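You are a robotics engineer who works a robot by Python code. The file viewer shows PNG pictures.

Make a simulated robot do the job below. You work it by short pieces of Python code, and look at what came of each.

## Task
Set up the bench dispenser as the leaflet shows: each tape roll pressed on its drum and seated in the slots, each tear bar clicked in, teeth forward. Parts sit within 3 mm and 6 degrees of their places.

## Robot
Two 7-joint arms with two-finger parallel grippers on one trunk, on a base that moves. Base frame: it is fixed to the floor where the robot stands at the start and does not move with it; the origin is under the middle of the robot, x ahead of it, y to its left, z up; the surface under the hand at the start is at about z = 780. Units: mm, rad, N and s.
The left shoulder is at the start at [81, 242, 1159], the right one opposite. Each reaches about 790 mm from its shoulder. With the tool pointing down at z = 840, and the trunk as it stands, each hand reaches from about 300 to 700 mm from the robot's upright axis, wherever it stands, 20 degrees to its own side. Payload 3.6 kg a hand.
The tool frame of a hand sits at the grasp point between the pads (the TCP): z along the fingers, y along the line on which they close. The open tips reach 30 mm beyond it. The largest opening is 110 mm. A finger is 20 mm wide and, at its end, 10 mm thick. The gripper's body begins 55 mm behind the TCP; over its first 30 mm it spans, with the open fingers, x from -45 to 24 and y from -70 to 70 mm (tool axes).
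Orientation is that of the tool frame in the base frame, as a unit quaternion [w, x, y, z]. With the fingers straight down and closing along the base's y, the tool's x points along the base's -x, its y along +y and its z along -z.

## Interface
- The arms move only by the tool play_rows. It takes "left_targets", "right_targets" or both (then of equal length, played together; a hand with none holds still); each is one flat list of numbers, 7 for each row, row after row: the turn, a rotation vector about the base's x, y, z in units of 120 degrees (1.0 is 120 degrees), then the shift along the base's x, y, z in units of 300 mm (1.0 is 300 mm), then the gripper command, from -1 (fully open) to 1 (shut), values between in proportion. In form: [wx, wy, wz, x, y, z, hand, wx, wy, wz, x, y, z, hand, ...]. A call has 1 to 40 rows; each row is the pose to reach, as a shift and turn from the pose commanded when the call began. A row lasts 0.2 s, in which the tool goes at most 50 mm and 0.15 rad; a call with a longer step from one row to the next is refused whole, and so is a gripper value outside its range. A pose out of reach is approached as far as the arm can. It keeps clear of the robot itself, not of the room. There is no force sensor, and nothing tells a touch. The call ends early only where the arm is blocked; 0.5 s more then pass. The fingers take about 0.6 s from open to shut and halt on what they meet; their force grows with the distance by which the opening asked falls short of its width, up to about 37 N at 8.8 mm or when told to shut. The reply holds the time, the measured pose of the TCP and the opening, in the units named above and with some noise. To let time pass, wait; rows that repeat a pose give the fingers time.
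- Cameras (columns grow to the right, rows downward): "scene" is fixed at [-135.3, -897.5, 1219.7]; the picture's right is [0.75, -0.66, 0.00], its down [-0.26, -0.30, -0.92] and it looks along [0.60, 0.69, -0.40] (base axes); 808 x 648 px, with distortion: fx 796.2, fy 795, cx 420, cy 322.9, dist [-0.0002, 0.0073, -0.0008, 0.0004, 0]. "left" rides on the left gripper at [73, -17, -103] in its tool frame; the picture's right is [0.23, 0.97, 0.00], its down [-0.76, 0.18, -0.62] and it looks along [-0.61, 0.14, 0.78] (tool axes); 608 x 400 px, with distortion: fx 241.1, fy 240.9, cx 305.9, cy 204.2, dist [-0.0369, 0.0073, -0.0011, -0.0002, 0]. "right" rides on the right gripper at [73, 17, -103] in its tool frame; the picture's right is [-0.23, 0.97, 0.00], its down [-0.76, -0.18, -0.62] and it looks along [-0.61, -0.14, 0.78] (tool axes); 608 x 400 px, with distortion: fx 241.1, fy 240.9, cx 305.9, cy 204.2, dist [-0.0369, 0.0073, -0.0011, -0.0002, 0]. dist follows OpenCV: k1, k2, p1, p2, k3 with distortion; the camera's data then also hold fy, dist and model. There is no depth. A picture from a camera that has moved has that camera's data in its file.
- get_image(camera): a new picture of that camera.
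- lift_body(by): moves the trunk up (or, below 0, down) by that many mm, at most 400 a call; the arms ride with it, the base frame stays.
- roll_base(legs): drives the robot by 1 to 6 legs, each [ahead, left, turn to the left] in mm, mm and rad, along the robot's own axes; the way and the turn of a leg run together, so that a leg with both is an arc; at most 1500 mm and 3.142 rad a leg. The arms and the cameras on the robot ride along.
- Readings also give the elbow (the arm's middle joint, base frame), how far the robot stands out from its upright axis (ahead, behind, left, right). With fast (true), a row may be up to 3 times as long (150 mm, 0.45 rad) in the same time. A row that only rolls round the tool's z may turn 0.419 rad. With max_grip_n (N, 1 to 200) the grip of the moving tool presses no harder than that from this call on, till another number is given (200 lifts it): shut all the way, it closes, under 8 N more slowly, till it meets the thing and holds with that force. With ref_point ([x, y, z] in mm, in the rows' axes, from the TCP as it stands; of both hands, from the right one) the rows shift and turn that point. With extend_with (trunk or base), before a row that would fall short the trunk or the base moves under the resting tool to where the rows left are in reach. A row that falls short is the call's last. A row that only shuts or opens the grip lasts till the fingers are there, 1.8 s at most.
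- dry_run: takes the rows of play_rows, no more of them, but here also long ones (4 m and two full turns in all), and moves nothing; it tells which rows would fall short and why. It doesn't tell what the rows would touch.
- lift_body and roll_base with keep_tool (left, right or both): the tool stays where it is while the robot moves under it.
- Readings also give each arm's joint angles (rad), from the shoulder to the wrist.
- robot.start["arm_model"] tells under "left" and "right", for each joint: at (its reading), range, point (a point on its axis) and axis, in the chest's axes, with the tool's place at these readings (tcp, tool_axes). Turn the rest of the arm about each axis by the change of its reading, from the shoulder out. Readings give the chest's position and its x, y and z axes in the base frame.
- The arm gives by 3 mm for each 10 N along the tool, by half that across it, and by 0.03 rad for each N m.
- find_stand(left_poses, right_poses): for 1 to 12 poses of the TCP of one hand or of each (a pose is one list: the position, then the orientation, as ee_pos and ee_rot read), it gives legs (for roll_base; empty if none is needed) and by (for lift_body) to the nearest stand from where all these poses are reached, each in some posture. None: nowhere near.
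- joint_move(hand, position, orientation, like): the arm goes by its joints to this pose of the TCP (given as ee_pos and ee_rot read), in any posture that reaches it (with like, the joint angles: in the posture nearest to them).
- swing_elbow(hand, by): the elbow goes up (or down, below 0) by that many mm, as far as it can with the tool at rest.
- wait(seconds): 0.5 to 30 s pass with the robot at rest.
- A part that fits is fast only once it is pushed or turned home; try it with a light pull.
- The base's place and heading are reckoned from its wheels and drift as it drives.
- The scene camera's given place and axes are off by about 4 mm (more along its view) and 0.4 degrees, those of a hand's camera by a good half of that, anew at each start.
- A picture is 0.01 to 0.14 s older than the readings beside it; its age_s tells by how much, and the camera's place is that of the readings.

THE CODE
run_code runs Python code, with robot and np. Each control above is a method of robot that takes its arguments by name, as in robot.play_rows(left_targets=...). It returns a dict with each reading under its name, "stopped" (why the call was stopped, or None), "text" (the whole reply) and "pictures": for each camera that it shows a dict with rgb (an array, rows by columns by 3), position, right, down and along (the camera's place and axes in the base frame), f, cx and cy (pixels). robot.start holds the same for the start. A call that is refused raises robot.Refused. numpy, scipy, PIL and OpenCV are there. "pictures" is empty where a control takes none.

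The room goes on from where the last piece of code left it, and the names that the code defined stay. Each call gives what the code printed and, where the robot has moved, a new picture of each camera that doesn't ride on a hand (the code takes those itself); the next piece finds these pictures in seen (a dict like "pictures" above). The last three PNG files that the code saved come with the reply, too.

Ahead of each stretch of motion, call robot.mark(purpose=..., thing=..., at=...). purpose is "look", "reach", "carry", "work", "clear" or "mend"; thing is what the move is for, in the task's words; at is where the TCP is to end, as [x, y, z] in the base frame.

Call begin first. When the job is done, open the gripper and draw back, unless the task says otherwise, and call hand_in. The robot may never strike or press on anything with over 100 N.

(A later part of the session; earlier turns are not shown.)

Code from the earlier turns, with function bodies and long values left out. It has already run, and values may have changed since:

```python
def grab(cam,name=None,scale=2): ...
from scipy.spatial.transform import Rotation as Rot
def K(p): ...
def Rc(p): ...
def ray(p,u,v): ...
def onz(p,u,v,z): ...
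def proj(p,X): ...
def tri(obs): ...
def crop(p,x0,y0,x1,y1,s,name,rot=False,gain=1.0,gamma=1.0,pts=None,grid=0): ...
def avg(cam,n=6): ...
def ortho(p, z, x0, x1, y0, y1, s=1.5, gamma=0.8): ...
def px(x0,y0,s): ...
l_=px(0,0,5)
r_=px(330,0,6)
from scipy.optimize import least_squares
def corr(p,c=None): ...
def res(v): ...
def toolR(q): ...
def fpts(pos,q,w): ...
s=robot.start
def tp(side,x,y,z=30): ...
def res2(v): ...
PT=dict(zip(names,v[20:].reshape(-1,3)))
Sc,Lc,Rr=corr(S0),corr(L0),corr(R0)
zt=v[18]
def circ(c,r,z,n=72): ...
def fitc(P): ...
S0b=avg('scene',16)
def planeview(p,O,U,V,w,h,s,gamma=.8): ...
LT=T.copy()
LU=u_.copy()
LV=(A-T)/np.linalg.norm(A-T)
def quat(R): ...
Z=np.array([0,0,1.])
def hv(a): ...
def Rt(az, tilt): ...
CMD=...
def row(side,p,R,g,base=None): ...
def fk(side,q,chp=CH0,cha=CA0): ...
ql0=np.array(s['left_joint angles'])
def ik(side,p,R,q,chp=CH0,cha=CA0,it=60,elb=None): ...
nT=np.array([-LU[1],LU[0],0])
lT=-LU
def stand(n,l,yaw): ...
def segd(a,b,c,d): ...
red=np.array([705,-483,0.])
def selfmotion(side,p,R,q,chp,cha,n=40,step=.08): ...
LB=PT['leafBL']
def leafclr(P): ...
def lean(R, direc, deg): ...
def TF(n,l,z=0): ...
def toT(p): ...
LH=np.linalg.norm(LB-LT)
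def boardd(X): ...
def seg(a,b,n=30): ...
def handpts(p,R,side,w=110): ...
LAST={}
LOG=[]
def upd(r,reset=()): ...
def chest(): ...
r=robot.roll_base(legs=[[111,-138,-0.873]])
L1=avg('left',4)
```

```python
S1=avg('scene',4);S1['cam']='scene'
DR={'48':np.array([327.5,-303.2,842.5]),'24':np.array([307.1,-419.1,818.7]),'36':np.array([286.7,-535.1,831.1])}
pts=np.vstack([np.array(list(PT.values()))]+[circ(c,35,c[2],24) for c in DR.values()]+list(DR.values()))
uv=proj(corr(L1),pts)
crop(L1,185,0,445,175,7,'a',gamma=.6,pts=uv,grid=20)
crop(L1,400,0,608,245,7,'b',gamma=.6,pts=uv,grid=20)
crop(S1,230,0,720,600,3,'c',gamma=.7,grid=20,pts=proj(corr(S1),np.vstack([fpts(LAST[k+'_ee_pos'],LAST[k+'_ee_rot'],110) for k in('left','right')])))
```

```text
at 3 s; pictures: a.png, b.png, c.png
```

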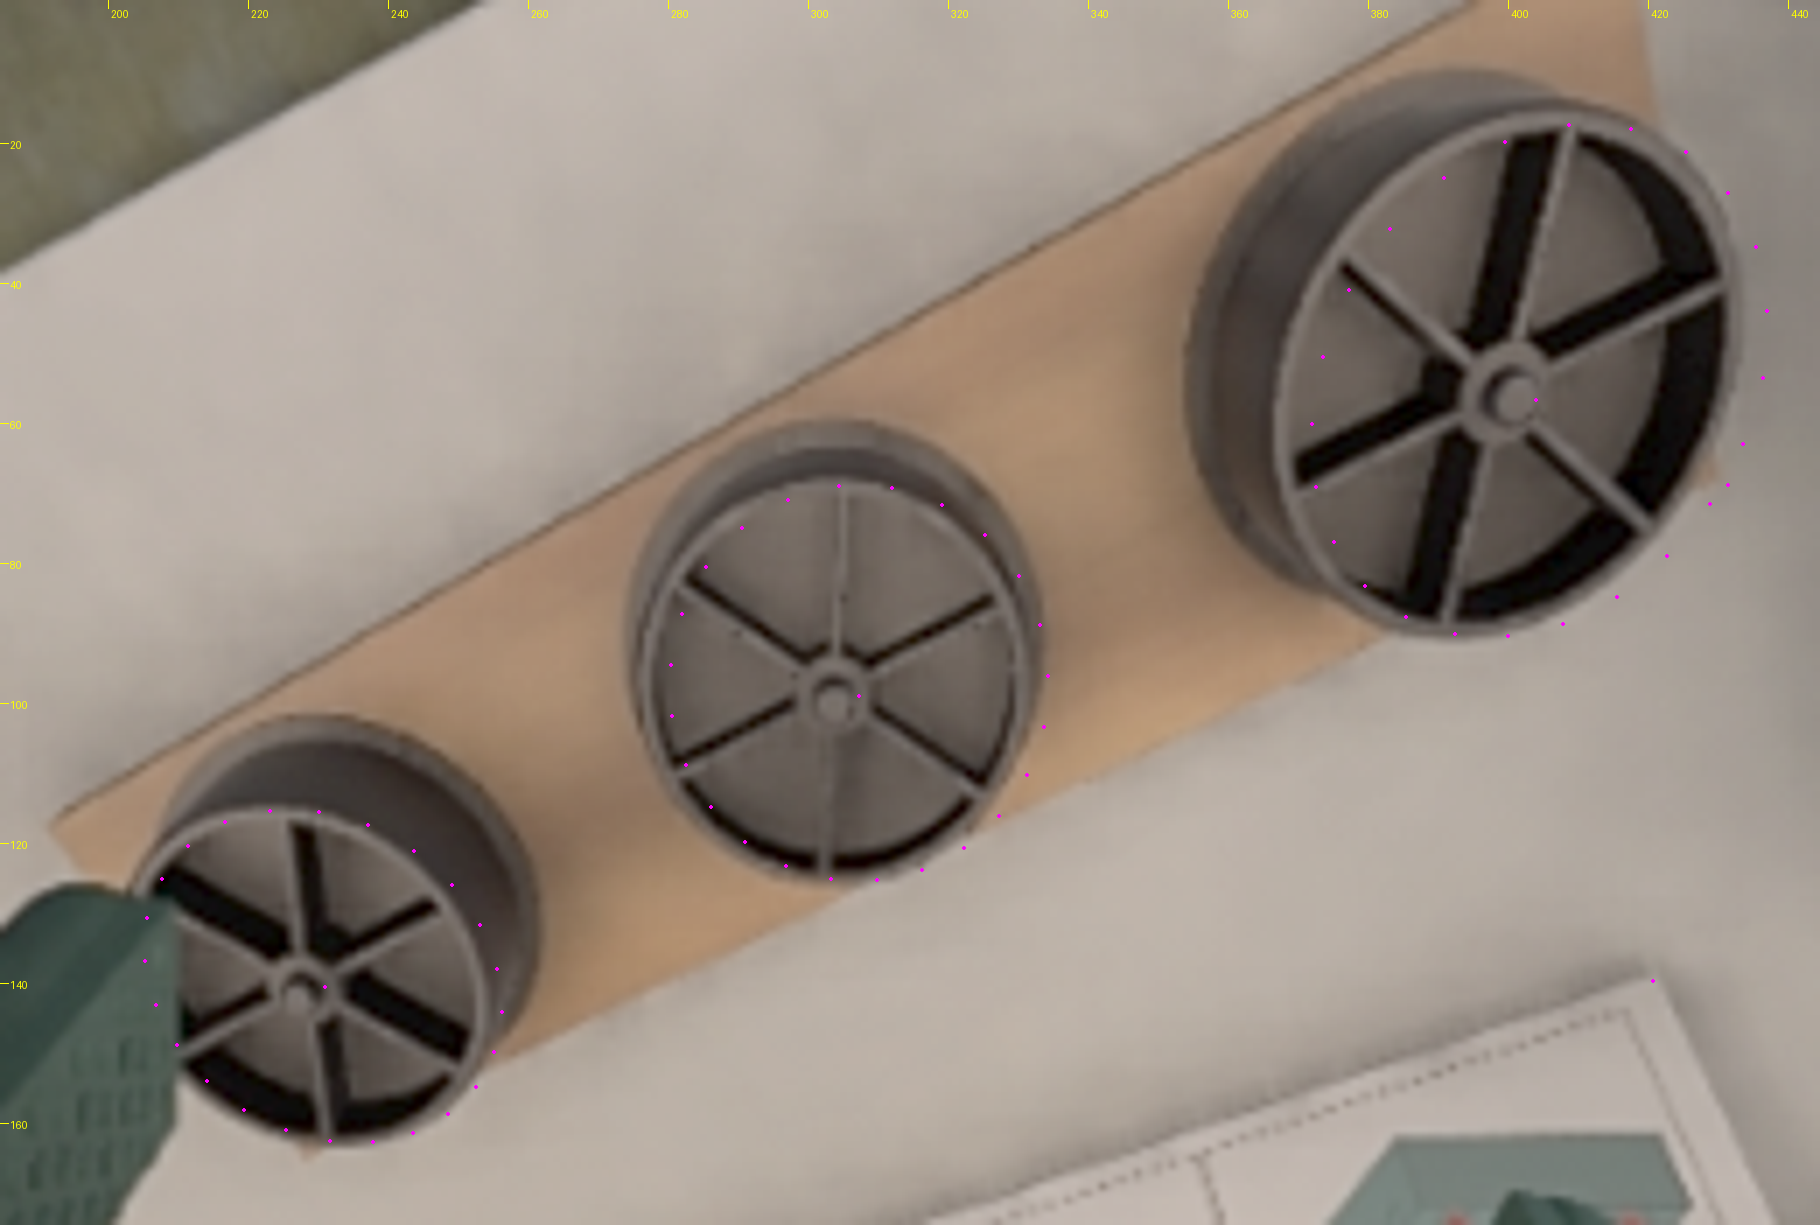

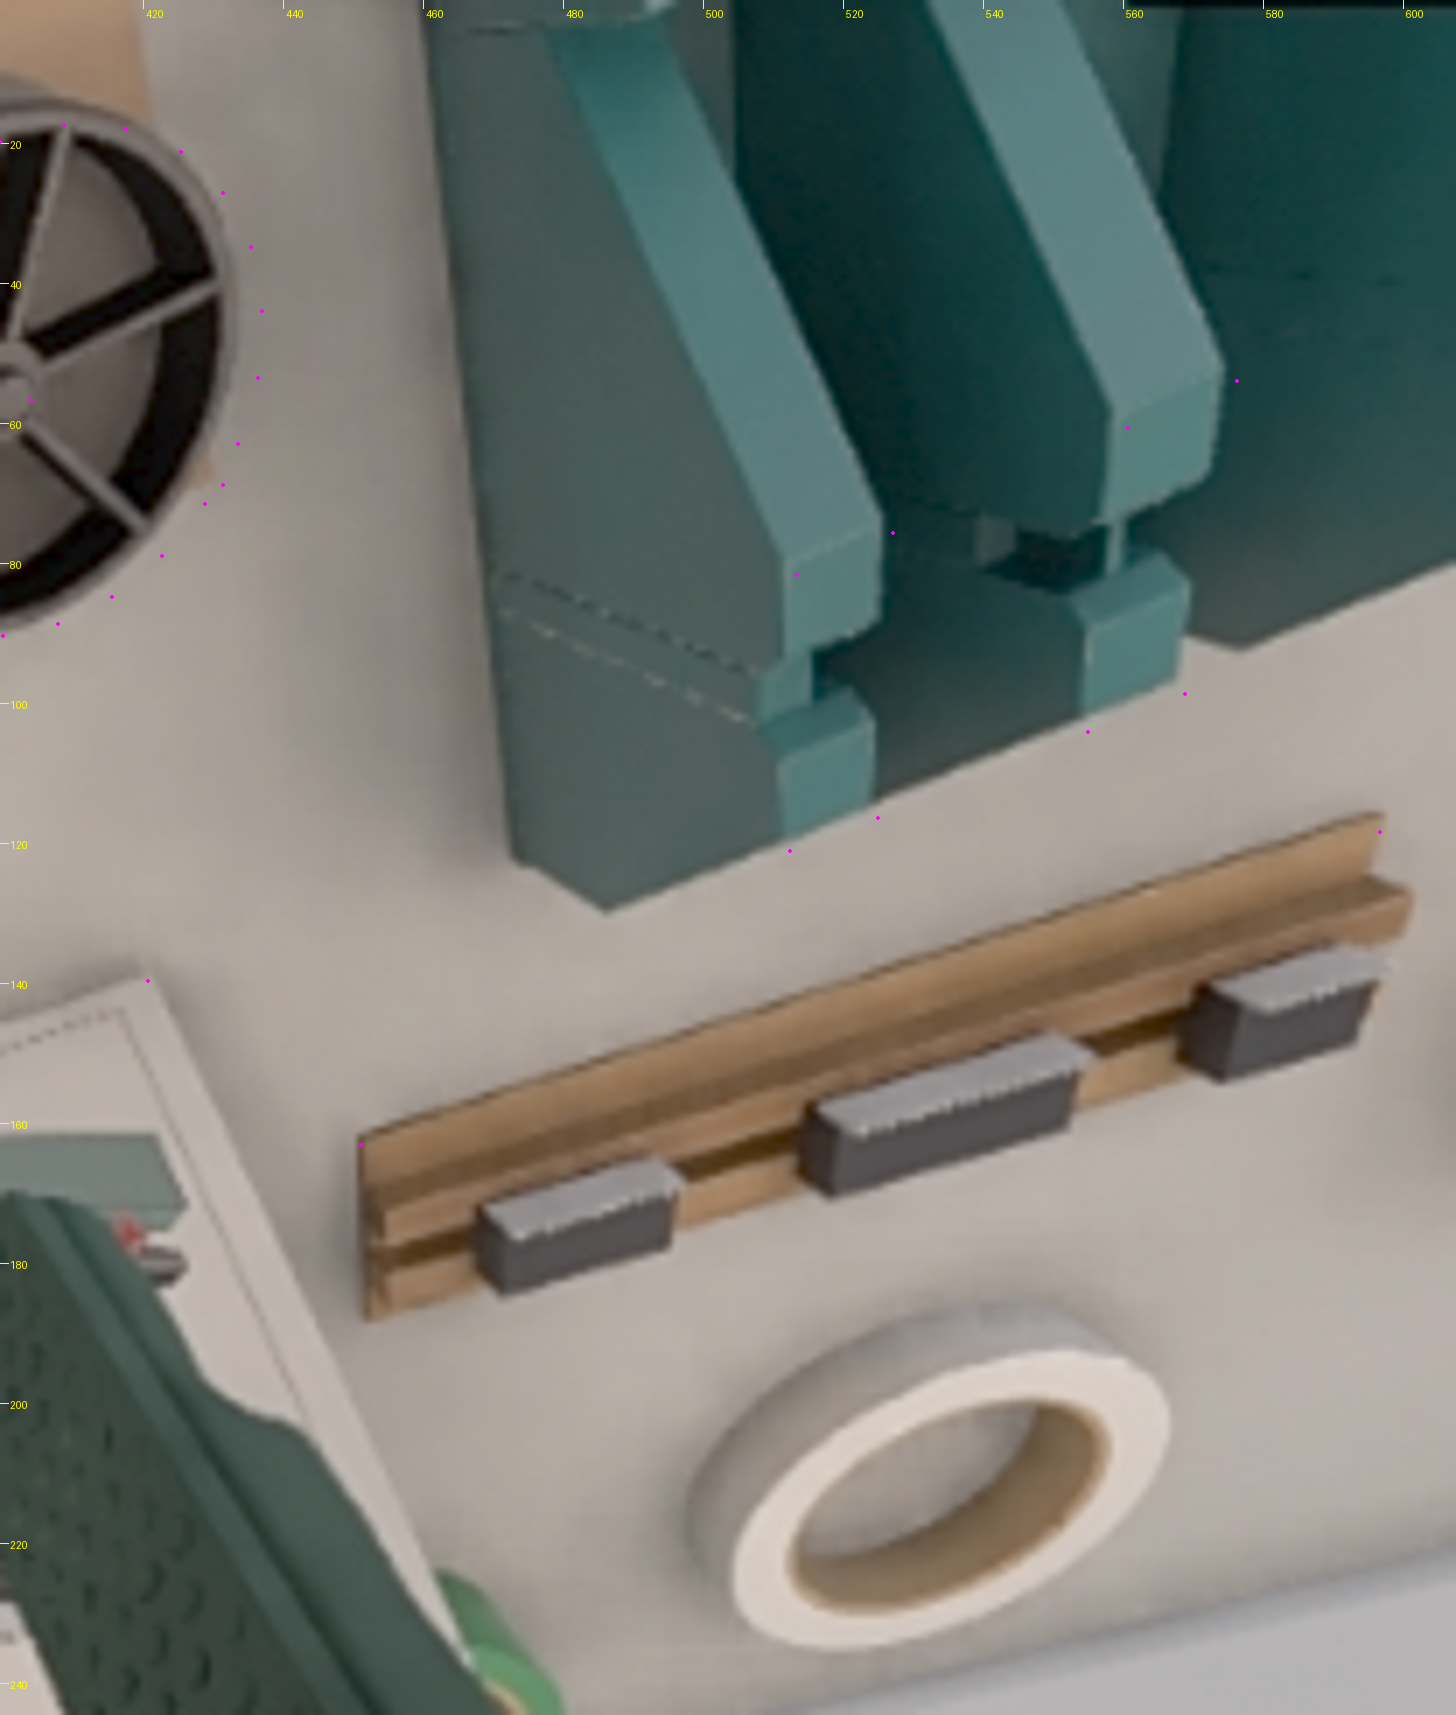

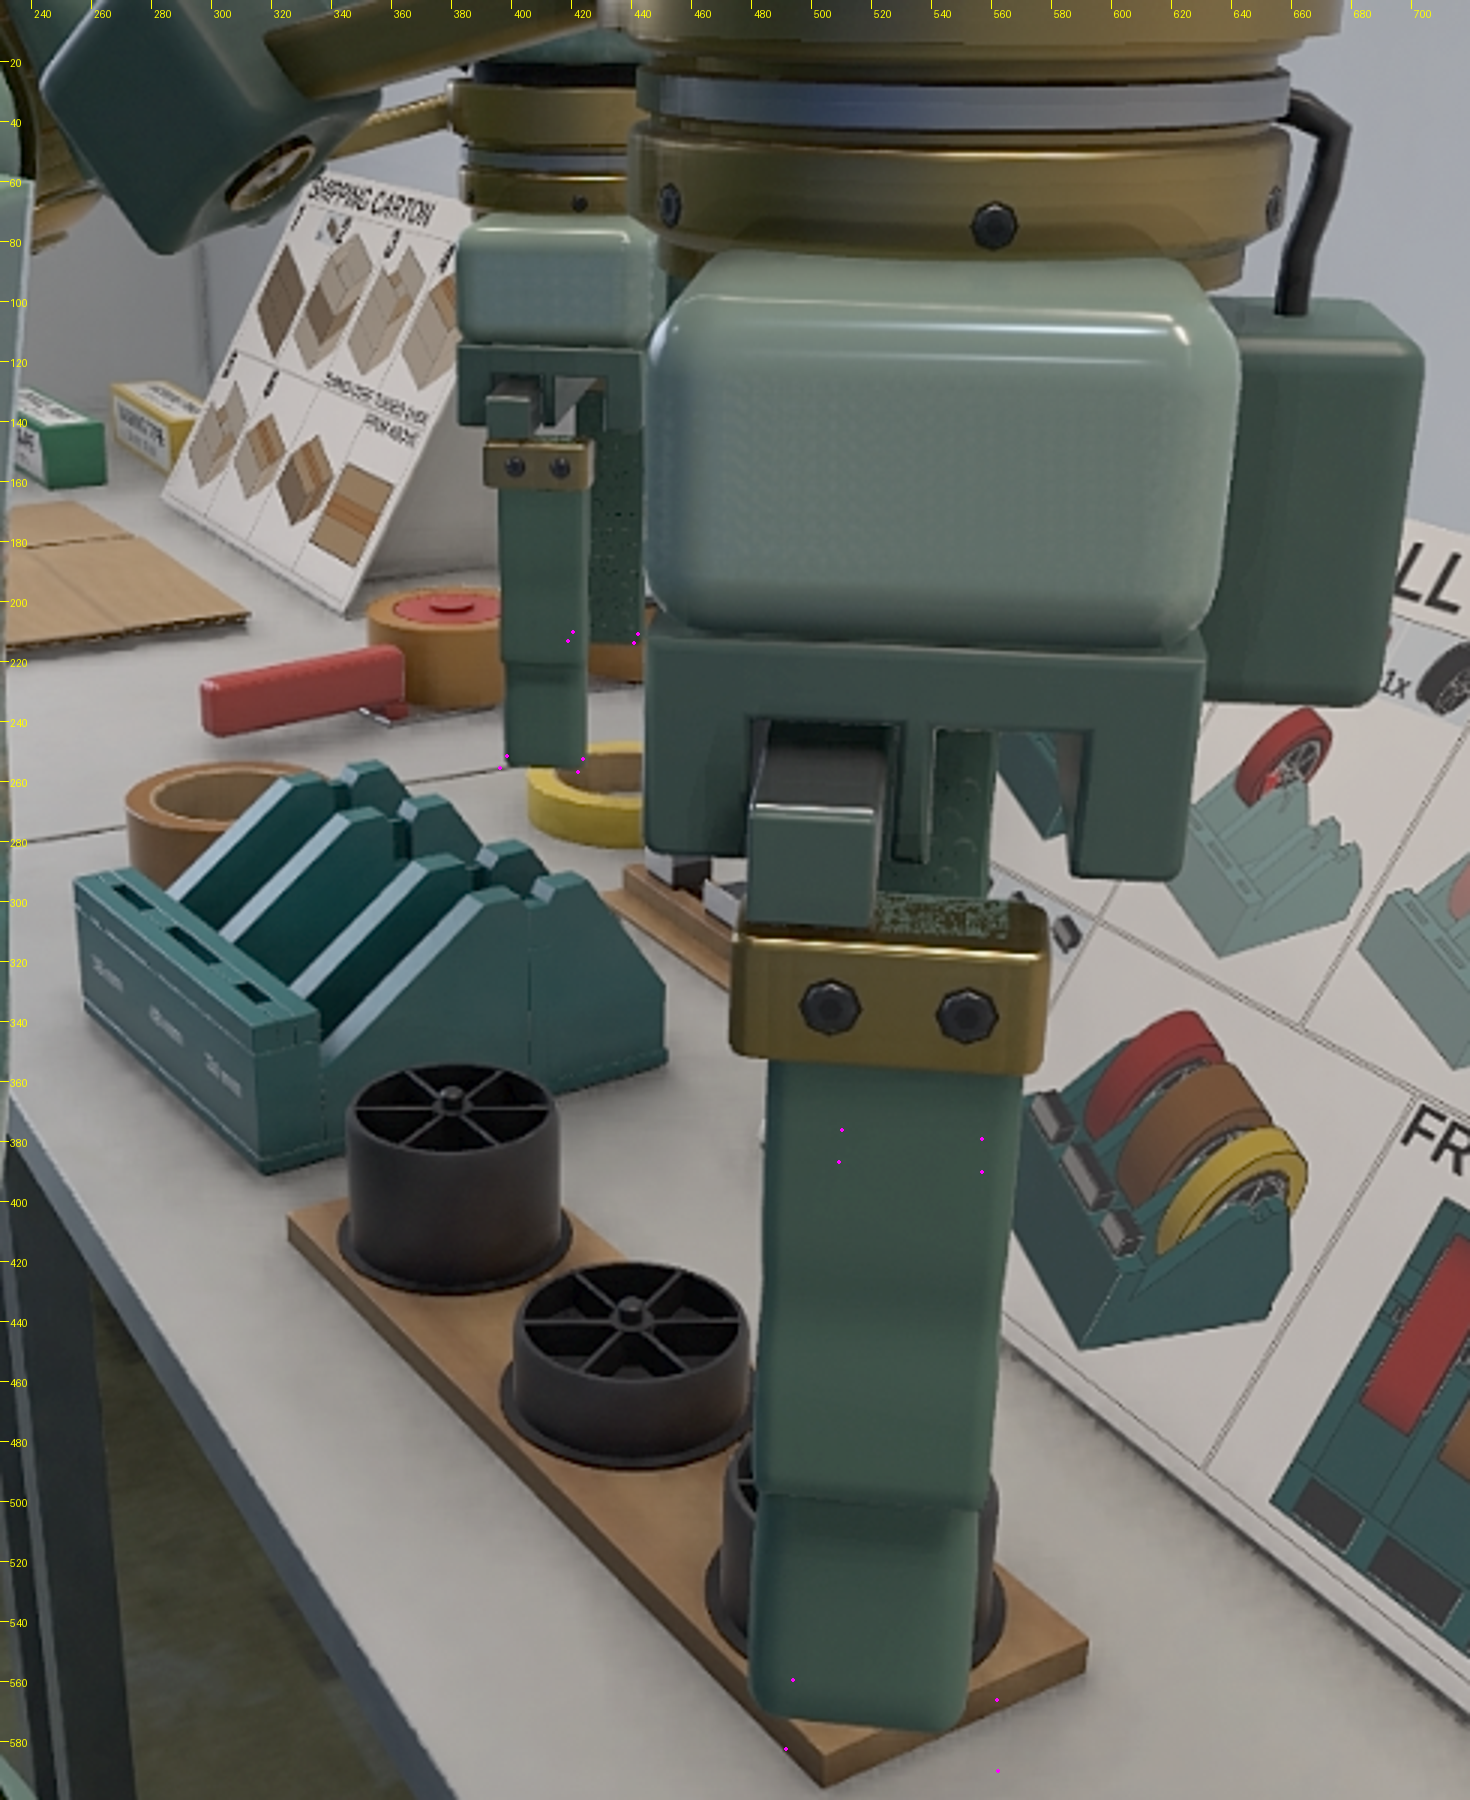

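```python
from scipy.interpolate import CubicSpline,PchipInterpolator
from scipy.spatial.transform import RotationSpline,Slerp
def path(side,wps,vmax=44,wmax=.135,vend=None,acc=16,start=None,g0=None):
    """wps: list of (pos,R,grip or None). returns list of (p,R,g), one per 0.2 s"""
    p0,R0_=start or CMD[side];g=GR[side] if g0 is None else g0
    P=[p0];Rs=[R0_];G=[g]
    for p,R,gg in wps:
        P.append(np.array(p,float));Rs.append(Rs[-1] if R is None else R);G.append(G[-1] if gg is None else gg)
    P=np.array(P);RR=Rot.from_matrix(np.array(Rs))
    d=[max(np.linalg.norm(P[i+1]-P[i]),(RR[i+1]*RR[i].inv()).magnitude()*vmax/wmax,1e-3) for i in range(len(P)-1)]
    t=np.r_[0,np.cumsum(d)]
    N=600;tt=np.linspace(0,t[-1],N)
    PP=np.stack([np.interp(tt,t,P[:,k]) for k in range(3)],1);Q=Slerp(t,RR)(tt).as_quat()
    for i in range(1,N):
        if Q[i]@Q[i-1]<0:Q[i]*=-1
    if len(P)>2:   # round the corners
        w=max(1,int(min(d)*.45/t[-1]*N));k=np.hanning(2*w+3)[1:-1];k/=k.sum()
        def sm(A):
            E=np.vstack([2*A[0]-A[w:0:-1],A,2*A[-1]-A[-2:-w-2:-1]]);return np.stack([np.convolve(E[:,j],k,'valid') for j in range(A.shape[1])],1)
        PP=sm(PP);Q=sm(Q)
    RQ=Rot.from_quat(Q);GG=np.interp(tt,t,G)
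    ds=np.maximum(np.linalg.norm(np.diff(PP,axis=0),axis=1),(RQ[1:]*RQ[:-1].inv()).magnitude()*vmax/wmax)+1e-9
    S=np.r_[0,np.cumsum(ds)];sm_=(S[1:]+S[:-1])/2
    ae=acc if vend is None else vend
    vv=np.minimum(vmax,np.minimum(np.sqrt(2*acc*sm_+(acc/2)**2),np.sqrt(2*ae*(S[-1]-sm_)+(ae/2)**2)))
    TT=np.r_[0,np.cumsum(ds/vv)];n=max(1,int(np.ceil(TT[-1])));idx=np.interp(np.arange(1,n+1)*TT[-1]/n,TT,np.arange(N))
    sl=Slerp(np.arange(N),RQ)
    return [(np.array([np.interp(i,np.arange(N),PP[:,k]) for k in range(3)]),sl(min(i,N-1)).as_matrix(),float(np.interp(i,np.arange(N),GG))) for i in idx]
GR={'left':-1.,'right':-1.}
def gw(w): return float(np.clip(1-2*w/110,-1,1))
def flat(side,rows): return [float(a) for p,R,g in rows for a in row(side,p,R,g)]
def pad(L,R):
    n=max(len(L or []),len(R or []))
    return (L+[L[-1]]*(n-len(L)) if L else None),(R+[R[-1]]*(n-len(R)) if R else None)
def dry(left=None,right=None):
    left,right=pad(left,right);kw={}
    if left:kw['left_targets']=flat('left',left[:40])
    if right:kw['right_targets']=flat('right',right[:40])
    return robot.dry_run(**kw)['text']
def play(left=None,right=None,**kw):
    left,right=pad(left,right);n=len(left or right)
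    for i in range(0,n,40):
        k=dict(kw)
        if left:k['left_targets']=flat('left',left[i:i+40])
        if right:k['right_targets']=flat('right',right[i:i+40])
        r=robot.play_rows(**k);upd(r)
        for sd_,rows in(('left',left),('right',right)):
            if rows:
                p,R,g=rows[i:i+40][-1];GR[sd_]=g;CMD[sd_]=(p,R)
        if r['stopped']:
            print('STOPPED',r['stopped']);print(r['text']);upd(r,[a for a,b in(('left',left),('right',right)) if b]);break
    for sd_,rows in(('left',left),('right',right)):
        if rows:
            p=np.array(r[sd_+'_ee_pos']);R=toolR(r[sd_+'_ee_rot'])
            print(sd_,'t',r['time'],'pos',p,'err',p-CMD[sd_][0],'rot err deg',np.degrees(Rot.from_matrix(R@CMD[sd_][1].T).as_rotvec()),'w',r[sd_+'_gripper_width'],'q',r[sd_+'_joint angles'],'elb',r[sd_+'_elbow'])
    return r
def handpts(p,R,side,w=110):
    pts=[]
    for sy in(-1,1):
        for x in(-10,10):
            for z,t in((30,10),(10,10),(5,15),(-20,15),(-55,18)): pts+= [[x,sy*w/2,z],[x,sy*(w/2+t),z]]
        for x in(-23,23):
            for z in(-55,-85,-110): pts+=[[x,sy*70,z],[x,0,z]]
        for z in(-70,-108): pts+=[[-45,sy*25,z]]
    cy=-17 if side=='left' else 17
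    pts+=[[77+a,cy+b,-112+c] for a in(-16,16) for b in(-16,16) for c in(-17,17)]
    return p+np.array(pts)@R.T
def simarm(side,rows,q=None):
    q=np.array(LAST[side+'_joint angles']) if q is None else q;chp,cha=chest();out=[]
    for p,R,g in rows:
        q,e,er,P=ik(side,p,R,q,chp,cha,it=15);out.append((q,e,P))
    return out
Rg=Rt(-84,38)
pg=red+Z*803-Rg[:,2]*15
ppre=pg-Rg[:,2]*95+Z*30
print(toT(pg),toT(ppre))
rows=path('left',[(TF(560,-110,1060),Rt(-60,15),None),(TF(715,-95,1010),Rt(-78,32),None),(ppre,Rg,None)])
for (p,R,g),(q,e,P) in zip(rows,simarm('left',rows)): print(toT(p).round(),round(boardd(handpts(p,R,'left')).min()),round(boardd(seg(P[4],P[5])).min()),round(toT(handpts(p,R,'left'))[:,0].max()),q.round(1),round(e,1))
print(dry(left=rows+path('left',[(pg,Rg,None)],start=rows[-1][:2])))
```

```text
[ 797.66 -289.67  814.82] [ 777.67 -234.71  919.68]
[ 392. -314. 1054.] 202 273 451 [ 2.1  0.4 -1.6  2.1  2.4 -1.8  2.3] 0.0
[ 412. -291. 1055.] 184 269 470 [ 2.1  0.5 -1.6  2.2  2.4 -1.8  2.2] 0.0
[ 439. -258. 1056.] 159 269 497 [ 2.1  0.7 -1.6  2.3  2.4 -1.8  2.1] 0.0
[ 466. -225. 1057.] 135 275 523 [ 2.1  0.8 -1.6  2.4  2.4 -1.9  2. ] 0.0
[ 493. -192. 1058.] 116 280 550 [ 2.1  1.  -1.6  2.4  2.4 -1.9  1.9] 0.0
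[ 520. -158. 1059.] 109 281 577 [ 2.1  1.2 -1.6  2.5  2.3 -1.9  1.8] 0.0
[ 550. -127. 1058.] 110 276 608 [ 2.   1.4 -1.5  2.4  2.3 -1.9  1.5] 0.0
[ 587. -109. 1051.] 104 262 649 [ 2.   1.5 -1.5  2.4  2.2 -1.8  1.2] 0.0
[ 628. -103. 1038.] 71 244 692 [ 1.9  1.5 -1.5  2.3  2.  -1.6  0.9] 0.0
[ 669. -100. 1025.] 47 230 736 [ 1.8  1.5 -1.5  2.1  2.  -1.4  0.6] 0.0
[ 707. -104. 1008.] 36 216 776 [ 1.8  1.5 -1.6  2.   1.9 -1.2  0.3] 0.0
[ 731. -132.  986.] 27 184 801 [ 1.7  1.4 -1.6  1.9  1.9 -1.1  0.2] 0.0
[ 747. -165.  965.] 11 148 816 [ 1.7  1.3 -1.6  1.8  1.9 -1.   0.2] 0.0
[ 761. -198.  943.] 10 116 831 [ 1.6  1.2 -1.6  1.7  1.8 -0.9  0.1] 0.0
[ 772. -223.  928.] 14 97 842 [ 1.6  1.1 -1.6  1.6  1.9 -0.9  0. ] 0.0
[ 778. -235.  920.] 23 90 848 [ 1.6  1.1 -1.6  1.5  1.9 -0.8 -0. ] 0.0
every row is in reach
at 3 s; pictures: scene
```

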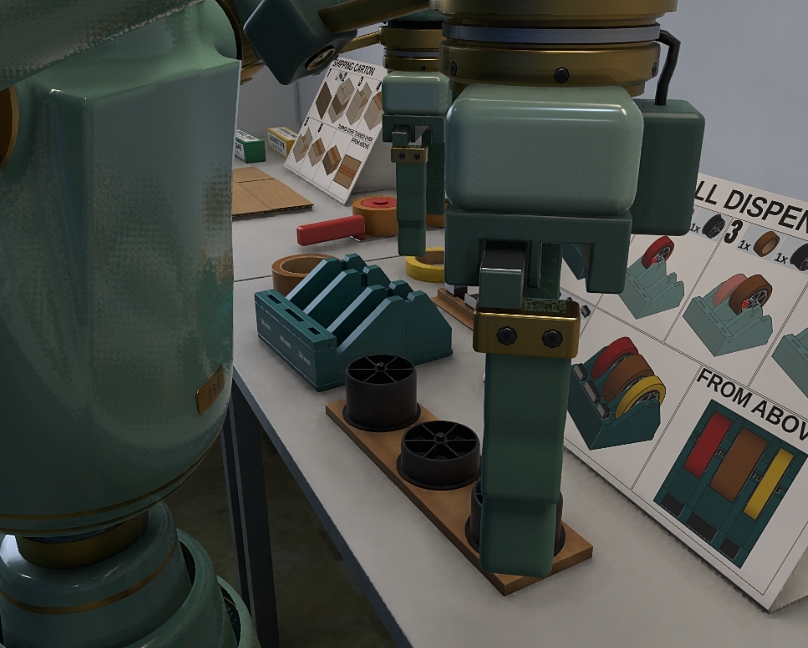

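```python
ppre=TF(792,-212,878)
rows=path('left',[(TF(560,-110,1050),Rt(-62,15),None),(TF(750,-65,965),Rt(-82,34),None),(ppre,Rg,None)])
o=[(round(boardd(handpts(p,R,'left')).min()),round(boardd(seg(P[4],P[5])).min()),round(toT(handpts(p,R,'left'))[:,0].max())) for (p,R,g),(q,e,P) in zip(rows,simarm('left',rows))]
print(o)
fin=path('left',[(pg,Rg,None)],start=rows[-1][:2]);print([round(boardd(handpts(p,R,'left')).min()) for p,R,g in fin])
d=dry(left=rows);print(d)
if min(a[0] for a in o)>=30 and 'every row' in d:
    r=play(left=rows)
    L2=avg('left',4);L2['cam']='left'
    crop(L2,0,0,608,400,3,'a',pts=proj(corr(L2),np.vstack([circ(red,52,zt+36),circ(red,38,zt+36)])))
```

```text
[(201, 273, 451), (183, 267, 471), (157, 267, 497), (132, 271, 524), (112, 275, 551), (104, 275, 578), (105, 268, 609), (102, 255, 647), (74, 238, 688), (57, 227, 729), (64, 226, 769), (83, 225, 807), (79, 200, 830), (62, 167, 841), (51, 137, 851), (50, 120, 858), (56, 113, 862)]
[60, 68, 79, 88, 92]
every row is in reach
left t 7.0 pos [ 718.3 -399.   876.9] err [ 0.99 -1.92 -1.1 ] rot err deg [0.14 0.22 0.1 ] w 110.1 q [1.534, 1.049, -1.693, 1.408, 1.955, -0.724, -0.204] elb [587.8, -33.2, 1116.7]
at 7 s; pictures: scene, a.png
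```

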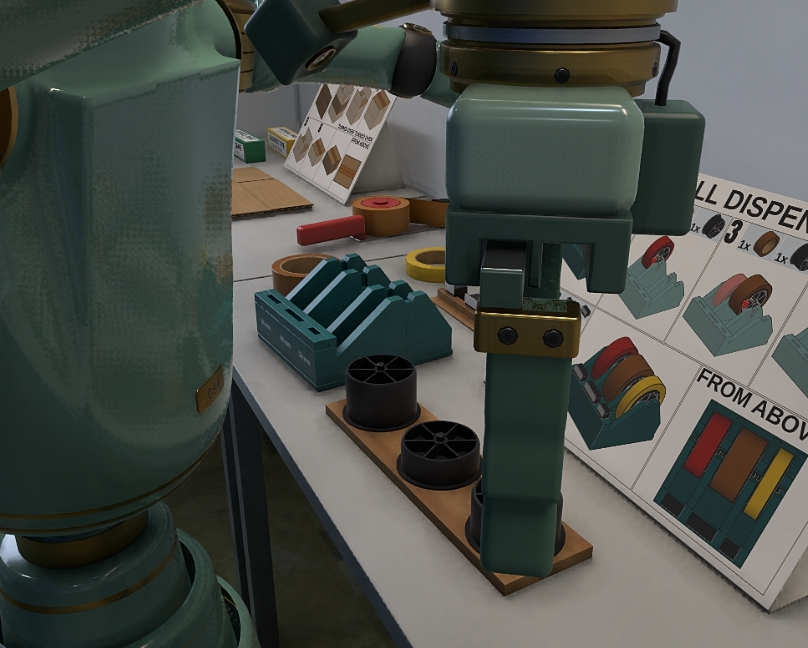

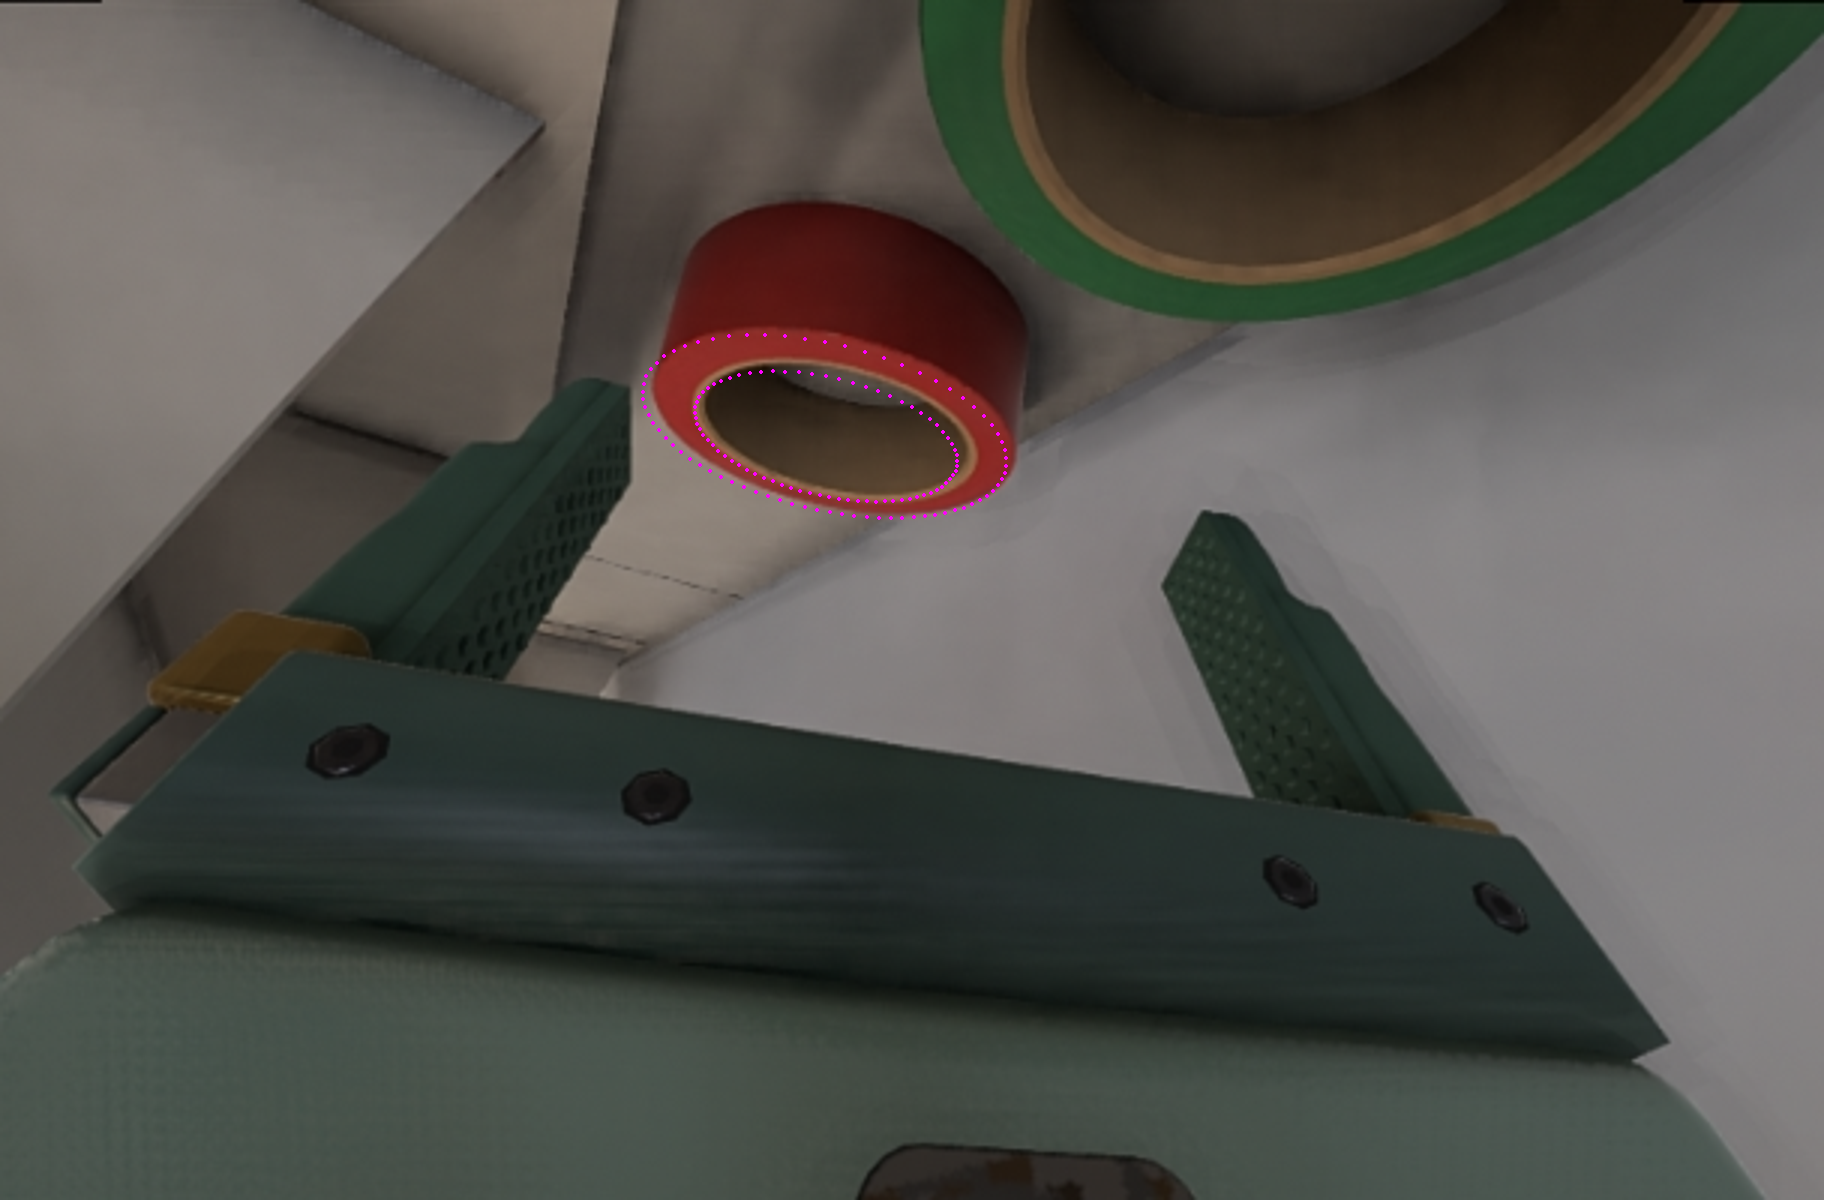

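```python
from scipy.ndimage import map_coordinates,gaussian_filter
def fproj(p,X):
    Pc=(np.atleast_2d(X)-p['position'])@np.array([p['right'],p['down'],p['along']]).T
    x=Pc[:,0]/Pc[:,2];y=Pc[:,1]/Pc[:,2];k1,k2,p1,p2,k3=p['dist'];r2=x*x+y*y
    xd=x*(1+k1*r2+k2*r2*r2)+2*p1*x*y+p2*(r2+2*x*x);yd=y*(1+k1*r2+k2*r2*r2)+p1*(r2+2*y*y)+2*p2*x*y
    return np.stack([xd*p['f']+p['cx'],yd*p['fy']+p['cy']],1)
def findedges(p,X,Tn,rng=4,thr=4):
    """X: 3D points, Tn: 3D tangents. returns edge pixel, normal, ok"""
    uv=fproj(p,X);t=fproj(p,X+Tn*.2)-uv;t/=np.linalg.norm(t,axis=1)[:,None]+1e-12;nn=np.stack([-t[:,1],t[:,0]],1)
    ss=np.arange(-rng-1,rng+1.01,.25);im=p['rgb'].astype(float)
    prof=0
    for o in(-.7,0,.7):
        Q=uv[:,None,:]+ss[None,:,None]*nn[:,None,:]+o*t[:,None,:]
        prof=prof+np.stack([map_coordinates(im[...,c],[Q[...,1],Q[...,0]],order=3,mode='nearest') for c in range(3)],-1)/3
    g=np.linalg.norm(prof[:,4:]-prof[:,:-4],axis=2);sg=ss[2:-2]
    pk=np.zeros_like(g,bool);pk[:,1:-1]=(g[:,1:-1]>=g[:,:-2])&(g[:,1:-1]>=g[:,2:])
    sc=np.where(pk,g*np.exp(-.5*(sg/rng)**2)[None],0);i=np.clip(sc.argmax(1),1,len(sg)-2);ar=np.arange(len(X))
    a,b,c=g[ar,i-1],g[ar,i],g[ar,i+1];den=a-2*b+c;off=np.where(np.abs(den)>1e-9,.5*(a-c)/np.where(np.abs(den)>1e-9,den,1),0)
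    d=sg[i]+np.clip(off,-1,1)*.25;H,W=im.shape[:2]
    ok=(sc[ar,i]>thr)&(np.abs(d)<=rng)&(uv[:,0]>3)&(uv[:,0]<W-4)&(uv[:,1]>4)&(uv[:,1]<H-4)
    return uv+d[:,None]*nn,nn,ok
def edgefit(model,x0,rngs=(5,3,1.5,1.2),prior=None,thr=4,verbose=True):
    """model(x)-> list of (pic,X,T)"""
    x=np.array(x0,float)
    for rng in rngs:
        M=model(x);E=[findedges(p,X,T_,rng,thr) for p,X,T_ in M]
        def f(x):
            r=[((fproj(p,X)-e)*nn).sum(1)[ok] for (p,X,T_),(e,nn,ok) in zip(model(x),E)]
            if prior is not None:r.append(np.array(prior(x))*.3)
            return np.concatenate(r)
        so=least_squares(f,x,loss='soft_l1' if rng>2 else 'cauchy',f_scale=.4,x_scale='jac');x=so.x
    if verbose: print('n',len(so.fun),'of',sum(len(m[1]) for m in M),'med',np.median(np.abs(so.fun)).round(2),'rms',so.fun.std().round(2),'sd',(np.sqrt(np.diag(np.linalg.pinv(so.jac.T@so.jac)))*.4).round(2))
    return x
def arc(c,r,a0=0,a1=360,n=None,e1=np.array([1.,0,0]),e2=np.array([0,1.,0])):
    n=n or max(4,int(abs(a1-a0)/5));a=np.radians(np.linspace(a0,a1,n,endpoint=abs(a1-a0)<360))[:,None]
    return np.array(c)+r*(np.cos(a)*e1+np.sin(a)*e2),-np.sin(a)*e1+np.cos(a)*e2
def azto(p,c): d=p['position']-np.r_[c[:2],0];return np.degrees(np.arctan2(d[1],d[0]))
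def show(model,x,name,box=None,s=4,gamma=.7,k=0):
    M=model(x);pics=[]
    for p,_,_ in M:
        if not any(p['rgb'] is q['rgb'] for q in pics):pics.append(p)
    p=pics[k];uv=np.vstack([fproj(q,X) for q,X,_ in M if q['rgb'] is p['rgb']]);H,W=p['rgb'].shape[:2]
    if box is None:
        lo=np.maximum(uv.min(0)-25,0).astype(int);hi=np.minimum(uv.max(0)+25,[W,H]).astype(int);box=(lo[0],lo[1],hi[0],hi[1])
        s=max(1,min(10,int(1500/max(hi-lo))))
    crop(p,*[int(b) for b in box],s,name,gamma=gamma,pts=uv,grid=20)
L2c=corr(L2);a0=azto(L2c,red)
def m(x):
    c=np.array([x[0],x[1],x[2]])
    return [(L2c,*arc(c+Z*x[5],x[3]/2)),(L2c,*arc(c+Z*x[5],x[4]/2,a0+110,a0+470)),(L2c,*arc(c,x[3]/2,a0-60,a0+60)),(L2c,*arc(c,x[4]/2,a0+150,a0+210))]
x=edgefit(m,[708,-479,zt,103,76.2,36],prior=lambda x:[(x[5]-36)/.1,(x[4]-76.2)/.3]);print(x);show(m,x,'a')
xr=x
c3=px(0,0,3)
for h in(24,36,48):
    print(h,fitc([onz(L2c,*c3(*q),zt+h) for q in[(922,10),(945,150),(1060,275),(1240,321),(1500,265),(1800,55)]]),fitc([onz(L2c,*c3(*q),zt+h) for q in[(1030,10),(1045,140),(1240,266),(1480,205),(1690,15)]]),fitc([onz(L2c,*c3(*q),zt) for q in[(1090,50),(1250,117),(1400,80),(1500,5)]]))
print('gusset',toT(onz(L2c,*c3(543,125),zt+3)),'plate',toT(onz(L2c,*c3(615,10),zt+3)),toT(onz(L2c,*c3(556,390),zt+3)),'table back',[toT(onz(L2c,*c3(*q),zt)) for q in[(1230,327),(1035,425),(745,597)]])
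```

```text
n 181 of 179 med 0.27 rms 0.4 sd [0.12 1.09 0.67 0.66 0.43 0.14]
[ 707.82 -489.39  775.41  108.07   78.94   35.99]
24 (array([ 751.47, -348.11]), np.float64(114.12903992683573), np.float64(0.5739647141684259)) (array([ 751.07, -347.79]), np.float64(82.44015819751358), np.float64(0.3738775127783214)) (array([ 744.8 , -342.55]), np.float64(75.88863614985667), np.float64(0.6675143551301446))
36 (array([ 744.51, -341.22]), np.float64(101.19065542930755), np.float64(0.5088964706743866)) (array([ 744.15, -340.94]), np.float64(73.09422428374981), np.float64(0.33149241063171786)) (array([ 744.8 , -342.55]), np.float64(75.88863614985667), np.float64(0.6675143551301446))
48 (array([ 737.55, -334.34]), np.float64(88.25227093174644), np.float64(0.4438282271899965)) (array([ 737.24, -334.09]), np.float64(63.748290369966945), np.float64(0.2891073084891751)) (array([ 744.8 , -342.55]), np.float64(75.88863614985667), np.float64(0.6675143551301446))
gusset [ 713.83 -268.63  784.34] plate [ 723.9  -232.26  784.34] [ 725.02 -399.44  784.34] table back [array([ 876.63, -221.42,  781.34]), array([ 872.41, -297.21,  781.34]), array([ 877.9 , -659.6 ,  781.34])]
at 7 s; pictures: a.png
```

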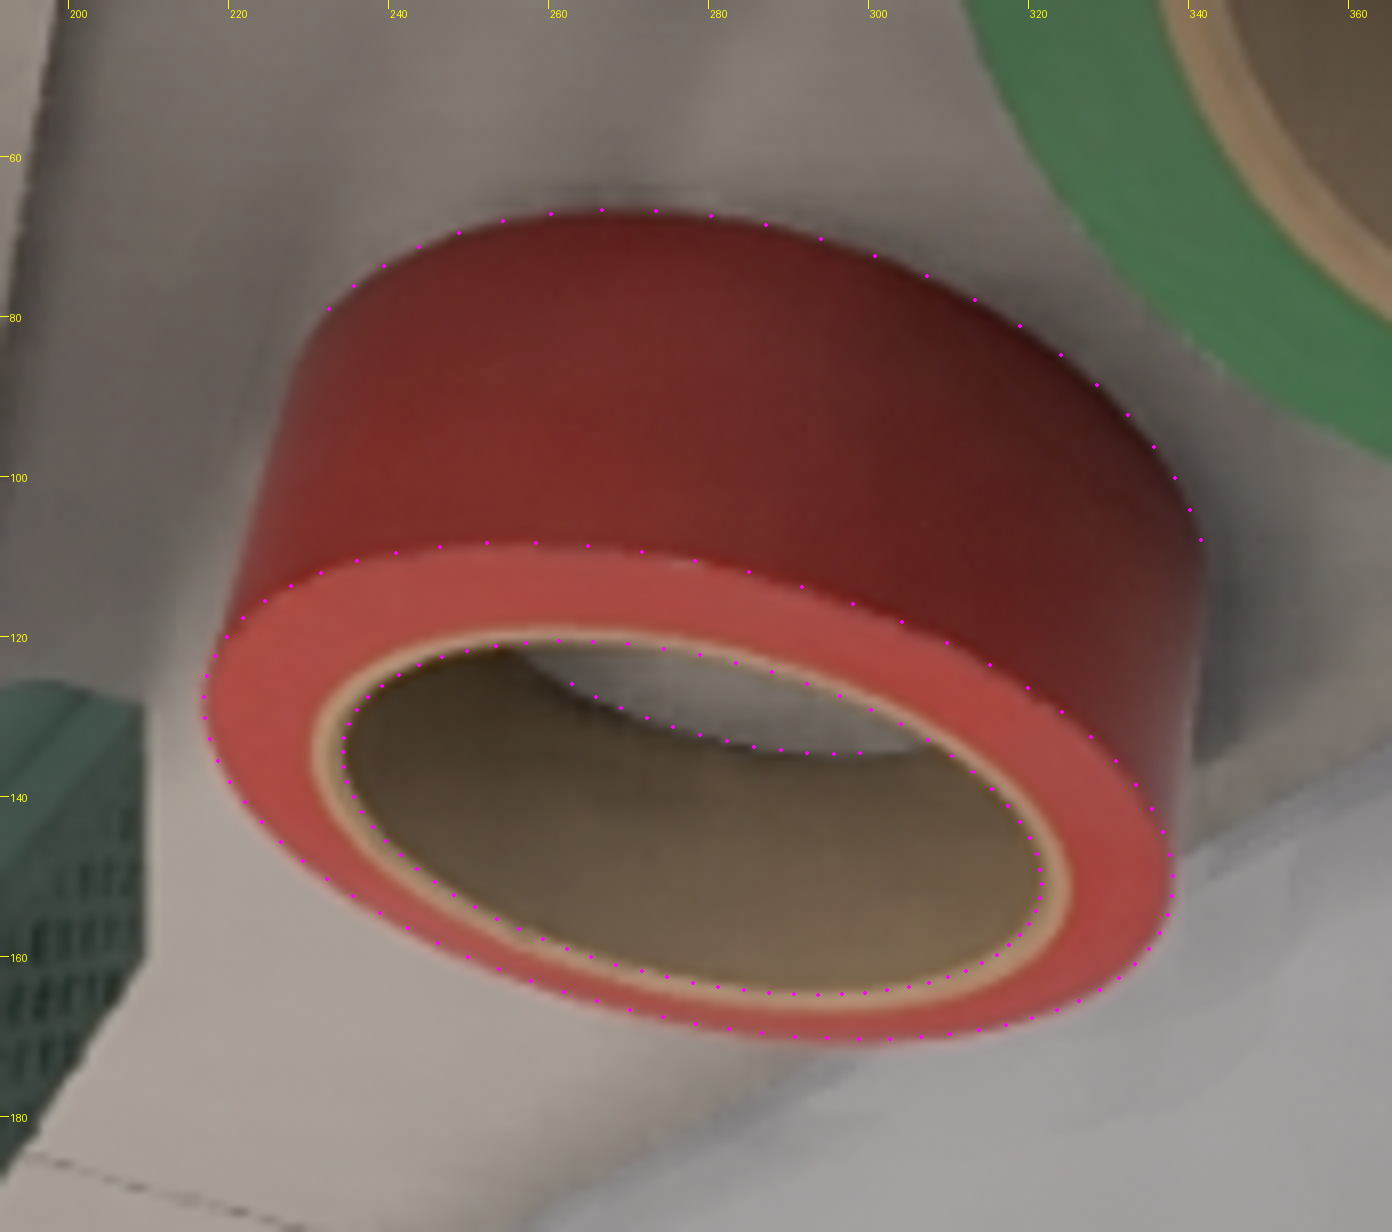

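```python
x=edgefit(m,[707,-481,zt,104,76.2,35],prior=lambda x:[(x[4]-76.2)/.01]);print(x)
redc=np.array([x[0],x[1],0]);grn=np.array([744.8,-342.3,0])
for off,th in[(20,38),(22,35),(25,34)]:
    R=Rt(-104+off,th);p=redc+Z*803-R[:,2]*17
    H_=handpts(p,R,'left');dg=np.linalg.norm(H_[:,:2]-grn[:2],axis=1)
    q,e,er,P=ik('left',p,R,LAST['left_joint angles'],*chest())
    print(off,th,p,'low over green',H_[dg<62][:,2].min().round(1) if (dg<62).any() else None,'min z',H_[:,2].min().round(1),'n',toT(H_)[:,0].min().round(),toT(H_)[:,0].max().round(),'fore',boardd(seg(P[4],P[5])).min().round(),e)
    print(toT(H_[toT(H_)[:,0]<730]).round().tolist())
```

```text
n 180 of 179 med 0.27 rms 0.34 sd [0.08 0.55 0.36 0.34 0.01 0.13]
[ 707.2  -482.36  780.14  104.32   76.2    34.72]
20 38 [ 706.11 -471.95  816.4 ] low over green 834.0 min z 786.6 n 704.0 869.0 fore 89.0 8.886876721293541e-07
[[722.0, -288.0, 866.0], [727.0, -292.0, 826.0], [716.0, -273.0, 854.0], [728.0, -296.0, 874.0], [722.0, -279.0, 898.0], [716.0, -265.0, 917.0], [716.0, -262.0, 846.0], [709.0, -245.0, 869.0], [704.0, -231.0, 889.0], [725.0, -179.0, 880.0], [716.0, -155.0, 861.0], [723.0, -175.0, 834.0]]
22 35 [ 705.84 -472.7   816.93] low over green 841.4 min z 786.6 n 704.0 869.0 fore 81.0 1.4771468159634023e-06
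[[723.0, -294.0, 868.0], [727.0, -296.0, 828.0], [717.0, -279.0, 856.0], [729.0, -303.0, 875.0], [723.0, -287.0, 900.0], [718.0, -273.0, 920.0], [715.0, -268.0, 849.0], [709.0, -252.0, 873.0], [704.0, -238.0, 894.0], [722.0, -186.0, 888.0], [729.0, -204.0, 860.0], [712.0, -161.0, 869.0], [720.0, -179.0, 841.0]]
25 34 [ 705.39 -473.03  817.09] low over green 874.7 min z 786.6 n 701.0 868.0 fore 74.0 1.65957703512877e-06
[[723.0, -299.0, 868.0], [727.0, -300.0, 828.0], [716.0, -284.0, 857.0], [723.0, -292.0, 900.0], [717.0, -280.0, 921.0], [714.0, -273.0, 850.0], [707.0, -258.0, 875.0], [701.0, -245.0, 895.0], [717.0, -191.0, 890.0], [725.0, -209.0, 862.0], [706.0, -167.0, 872.0], [714.0, -184.0, 844.0]]
at 7 s; pictures: none, as the robot has not moved
```

```python
def onplane(p,u,v,O,n):
    d=ray(p,u,v);o=p['position'];return o+d*((O-o)@n)/(d@n)
G0=onz(L2c,*c3(543,125),zt+3);G1=onplane(L2c,*c3(130,582),G0,lT);print(toT(G0),toT(G1))
Rg=Rt(-84,37);pg=redc+Z*803-Rg[:,2]*17
rows=path('left',[(pg-Rg[:,2]*50+Z*4,Rg,None),(pg,Rg,None)],vmax=30,vend=7)
gd=(G1-G0)/np.linalg.norm(G1-G0)
def gusd(H):
    V=H-G0;return np.linalg.norm(V-np.outer(np.clip(V@gd,0,250),gd),axis=1).min()
print([round(gusd(handpts(p,R,'left'))) for p,R,g in rows],[toT(p).round().tolist() for p,R,g in rows])
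if min(gusd(handpts(p,R,'left')) for p,R,g in rows)>12:
    r=play(left=rows)
    L3=avg('left',4);L3['cam']='left'
    crop(L3,0,0,608,400,3,'a',pts=proj(corr(L3),np.vstack([circ(redc,52.1,815),circ(redc,52.1,780.2)])))
```

```text
[ 713.83 -268.63  784.34] [ 681.69 -268.63  897.65]
[37, 27, 26, 23, 21, 20] [[791.0, -226.0, 873.0], [790.0, -250.0, 864.0], [792.0, -268.0, 847.0], [796.0, -278.0, 832.0], [798.0, -284.0, 822.0], [799.0, -288.0, 817.0]]
left t 8.6 pos [ 707.4 -471.9  815.5] err [ 1.27  0.28 -1.08] rot err deg [-0.08  0.11  0.2 ] w 110.1 q [1.436, 0.763, -1.696, 1.11, 1.958, -0.646, -0.262] elb [577.8, -118.4, 1079.8]
at 9 s; pictures: scene, a.png
```

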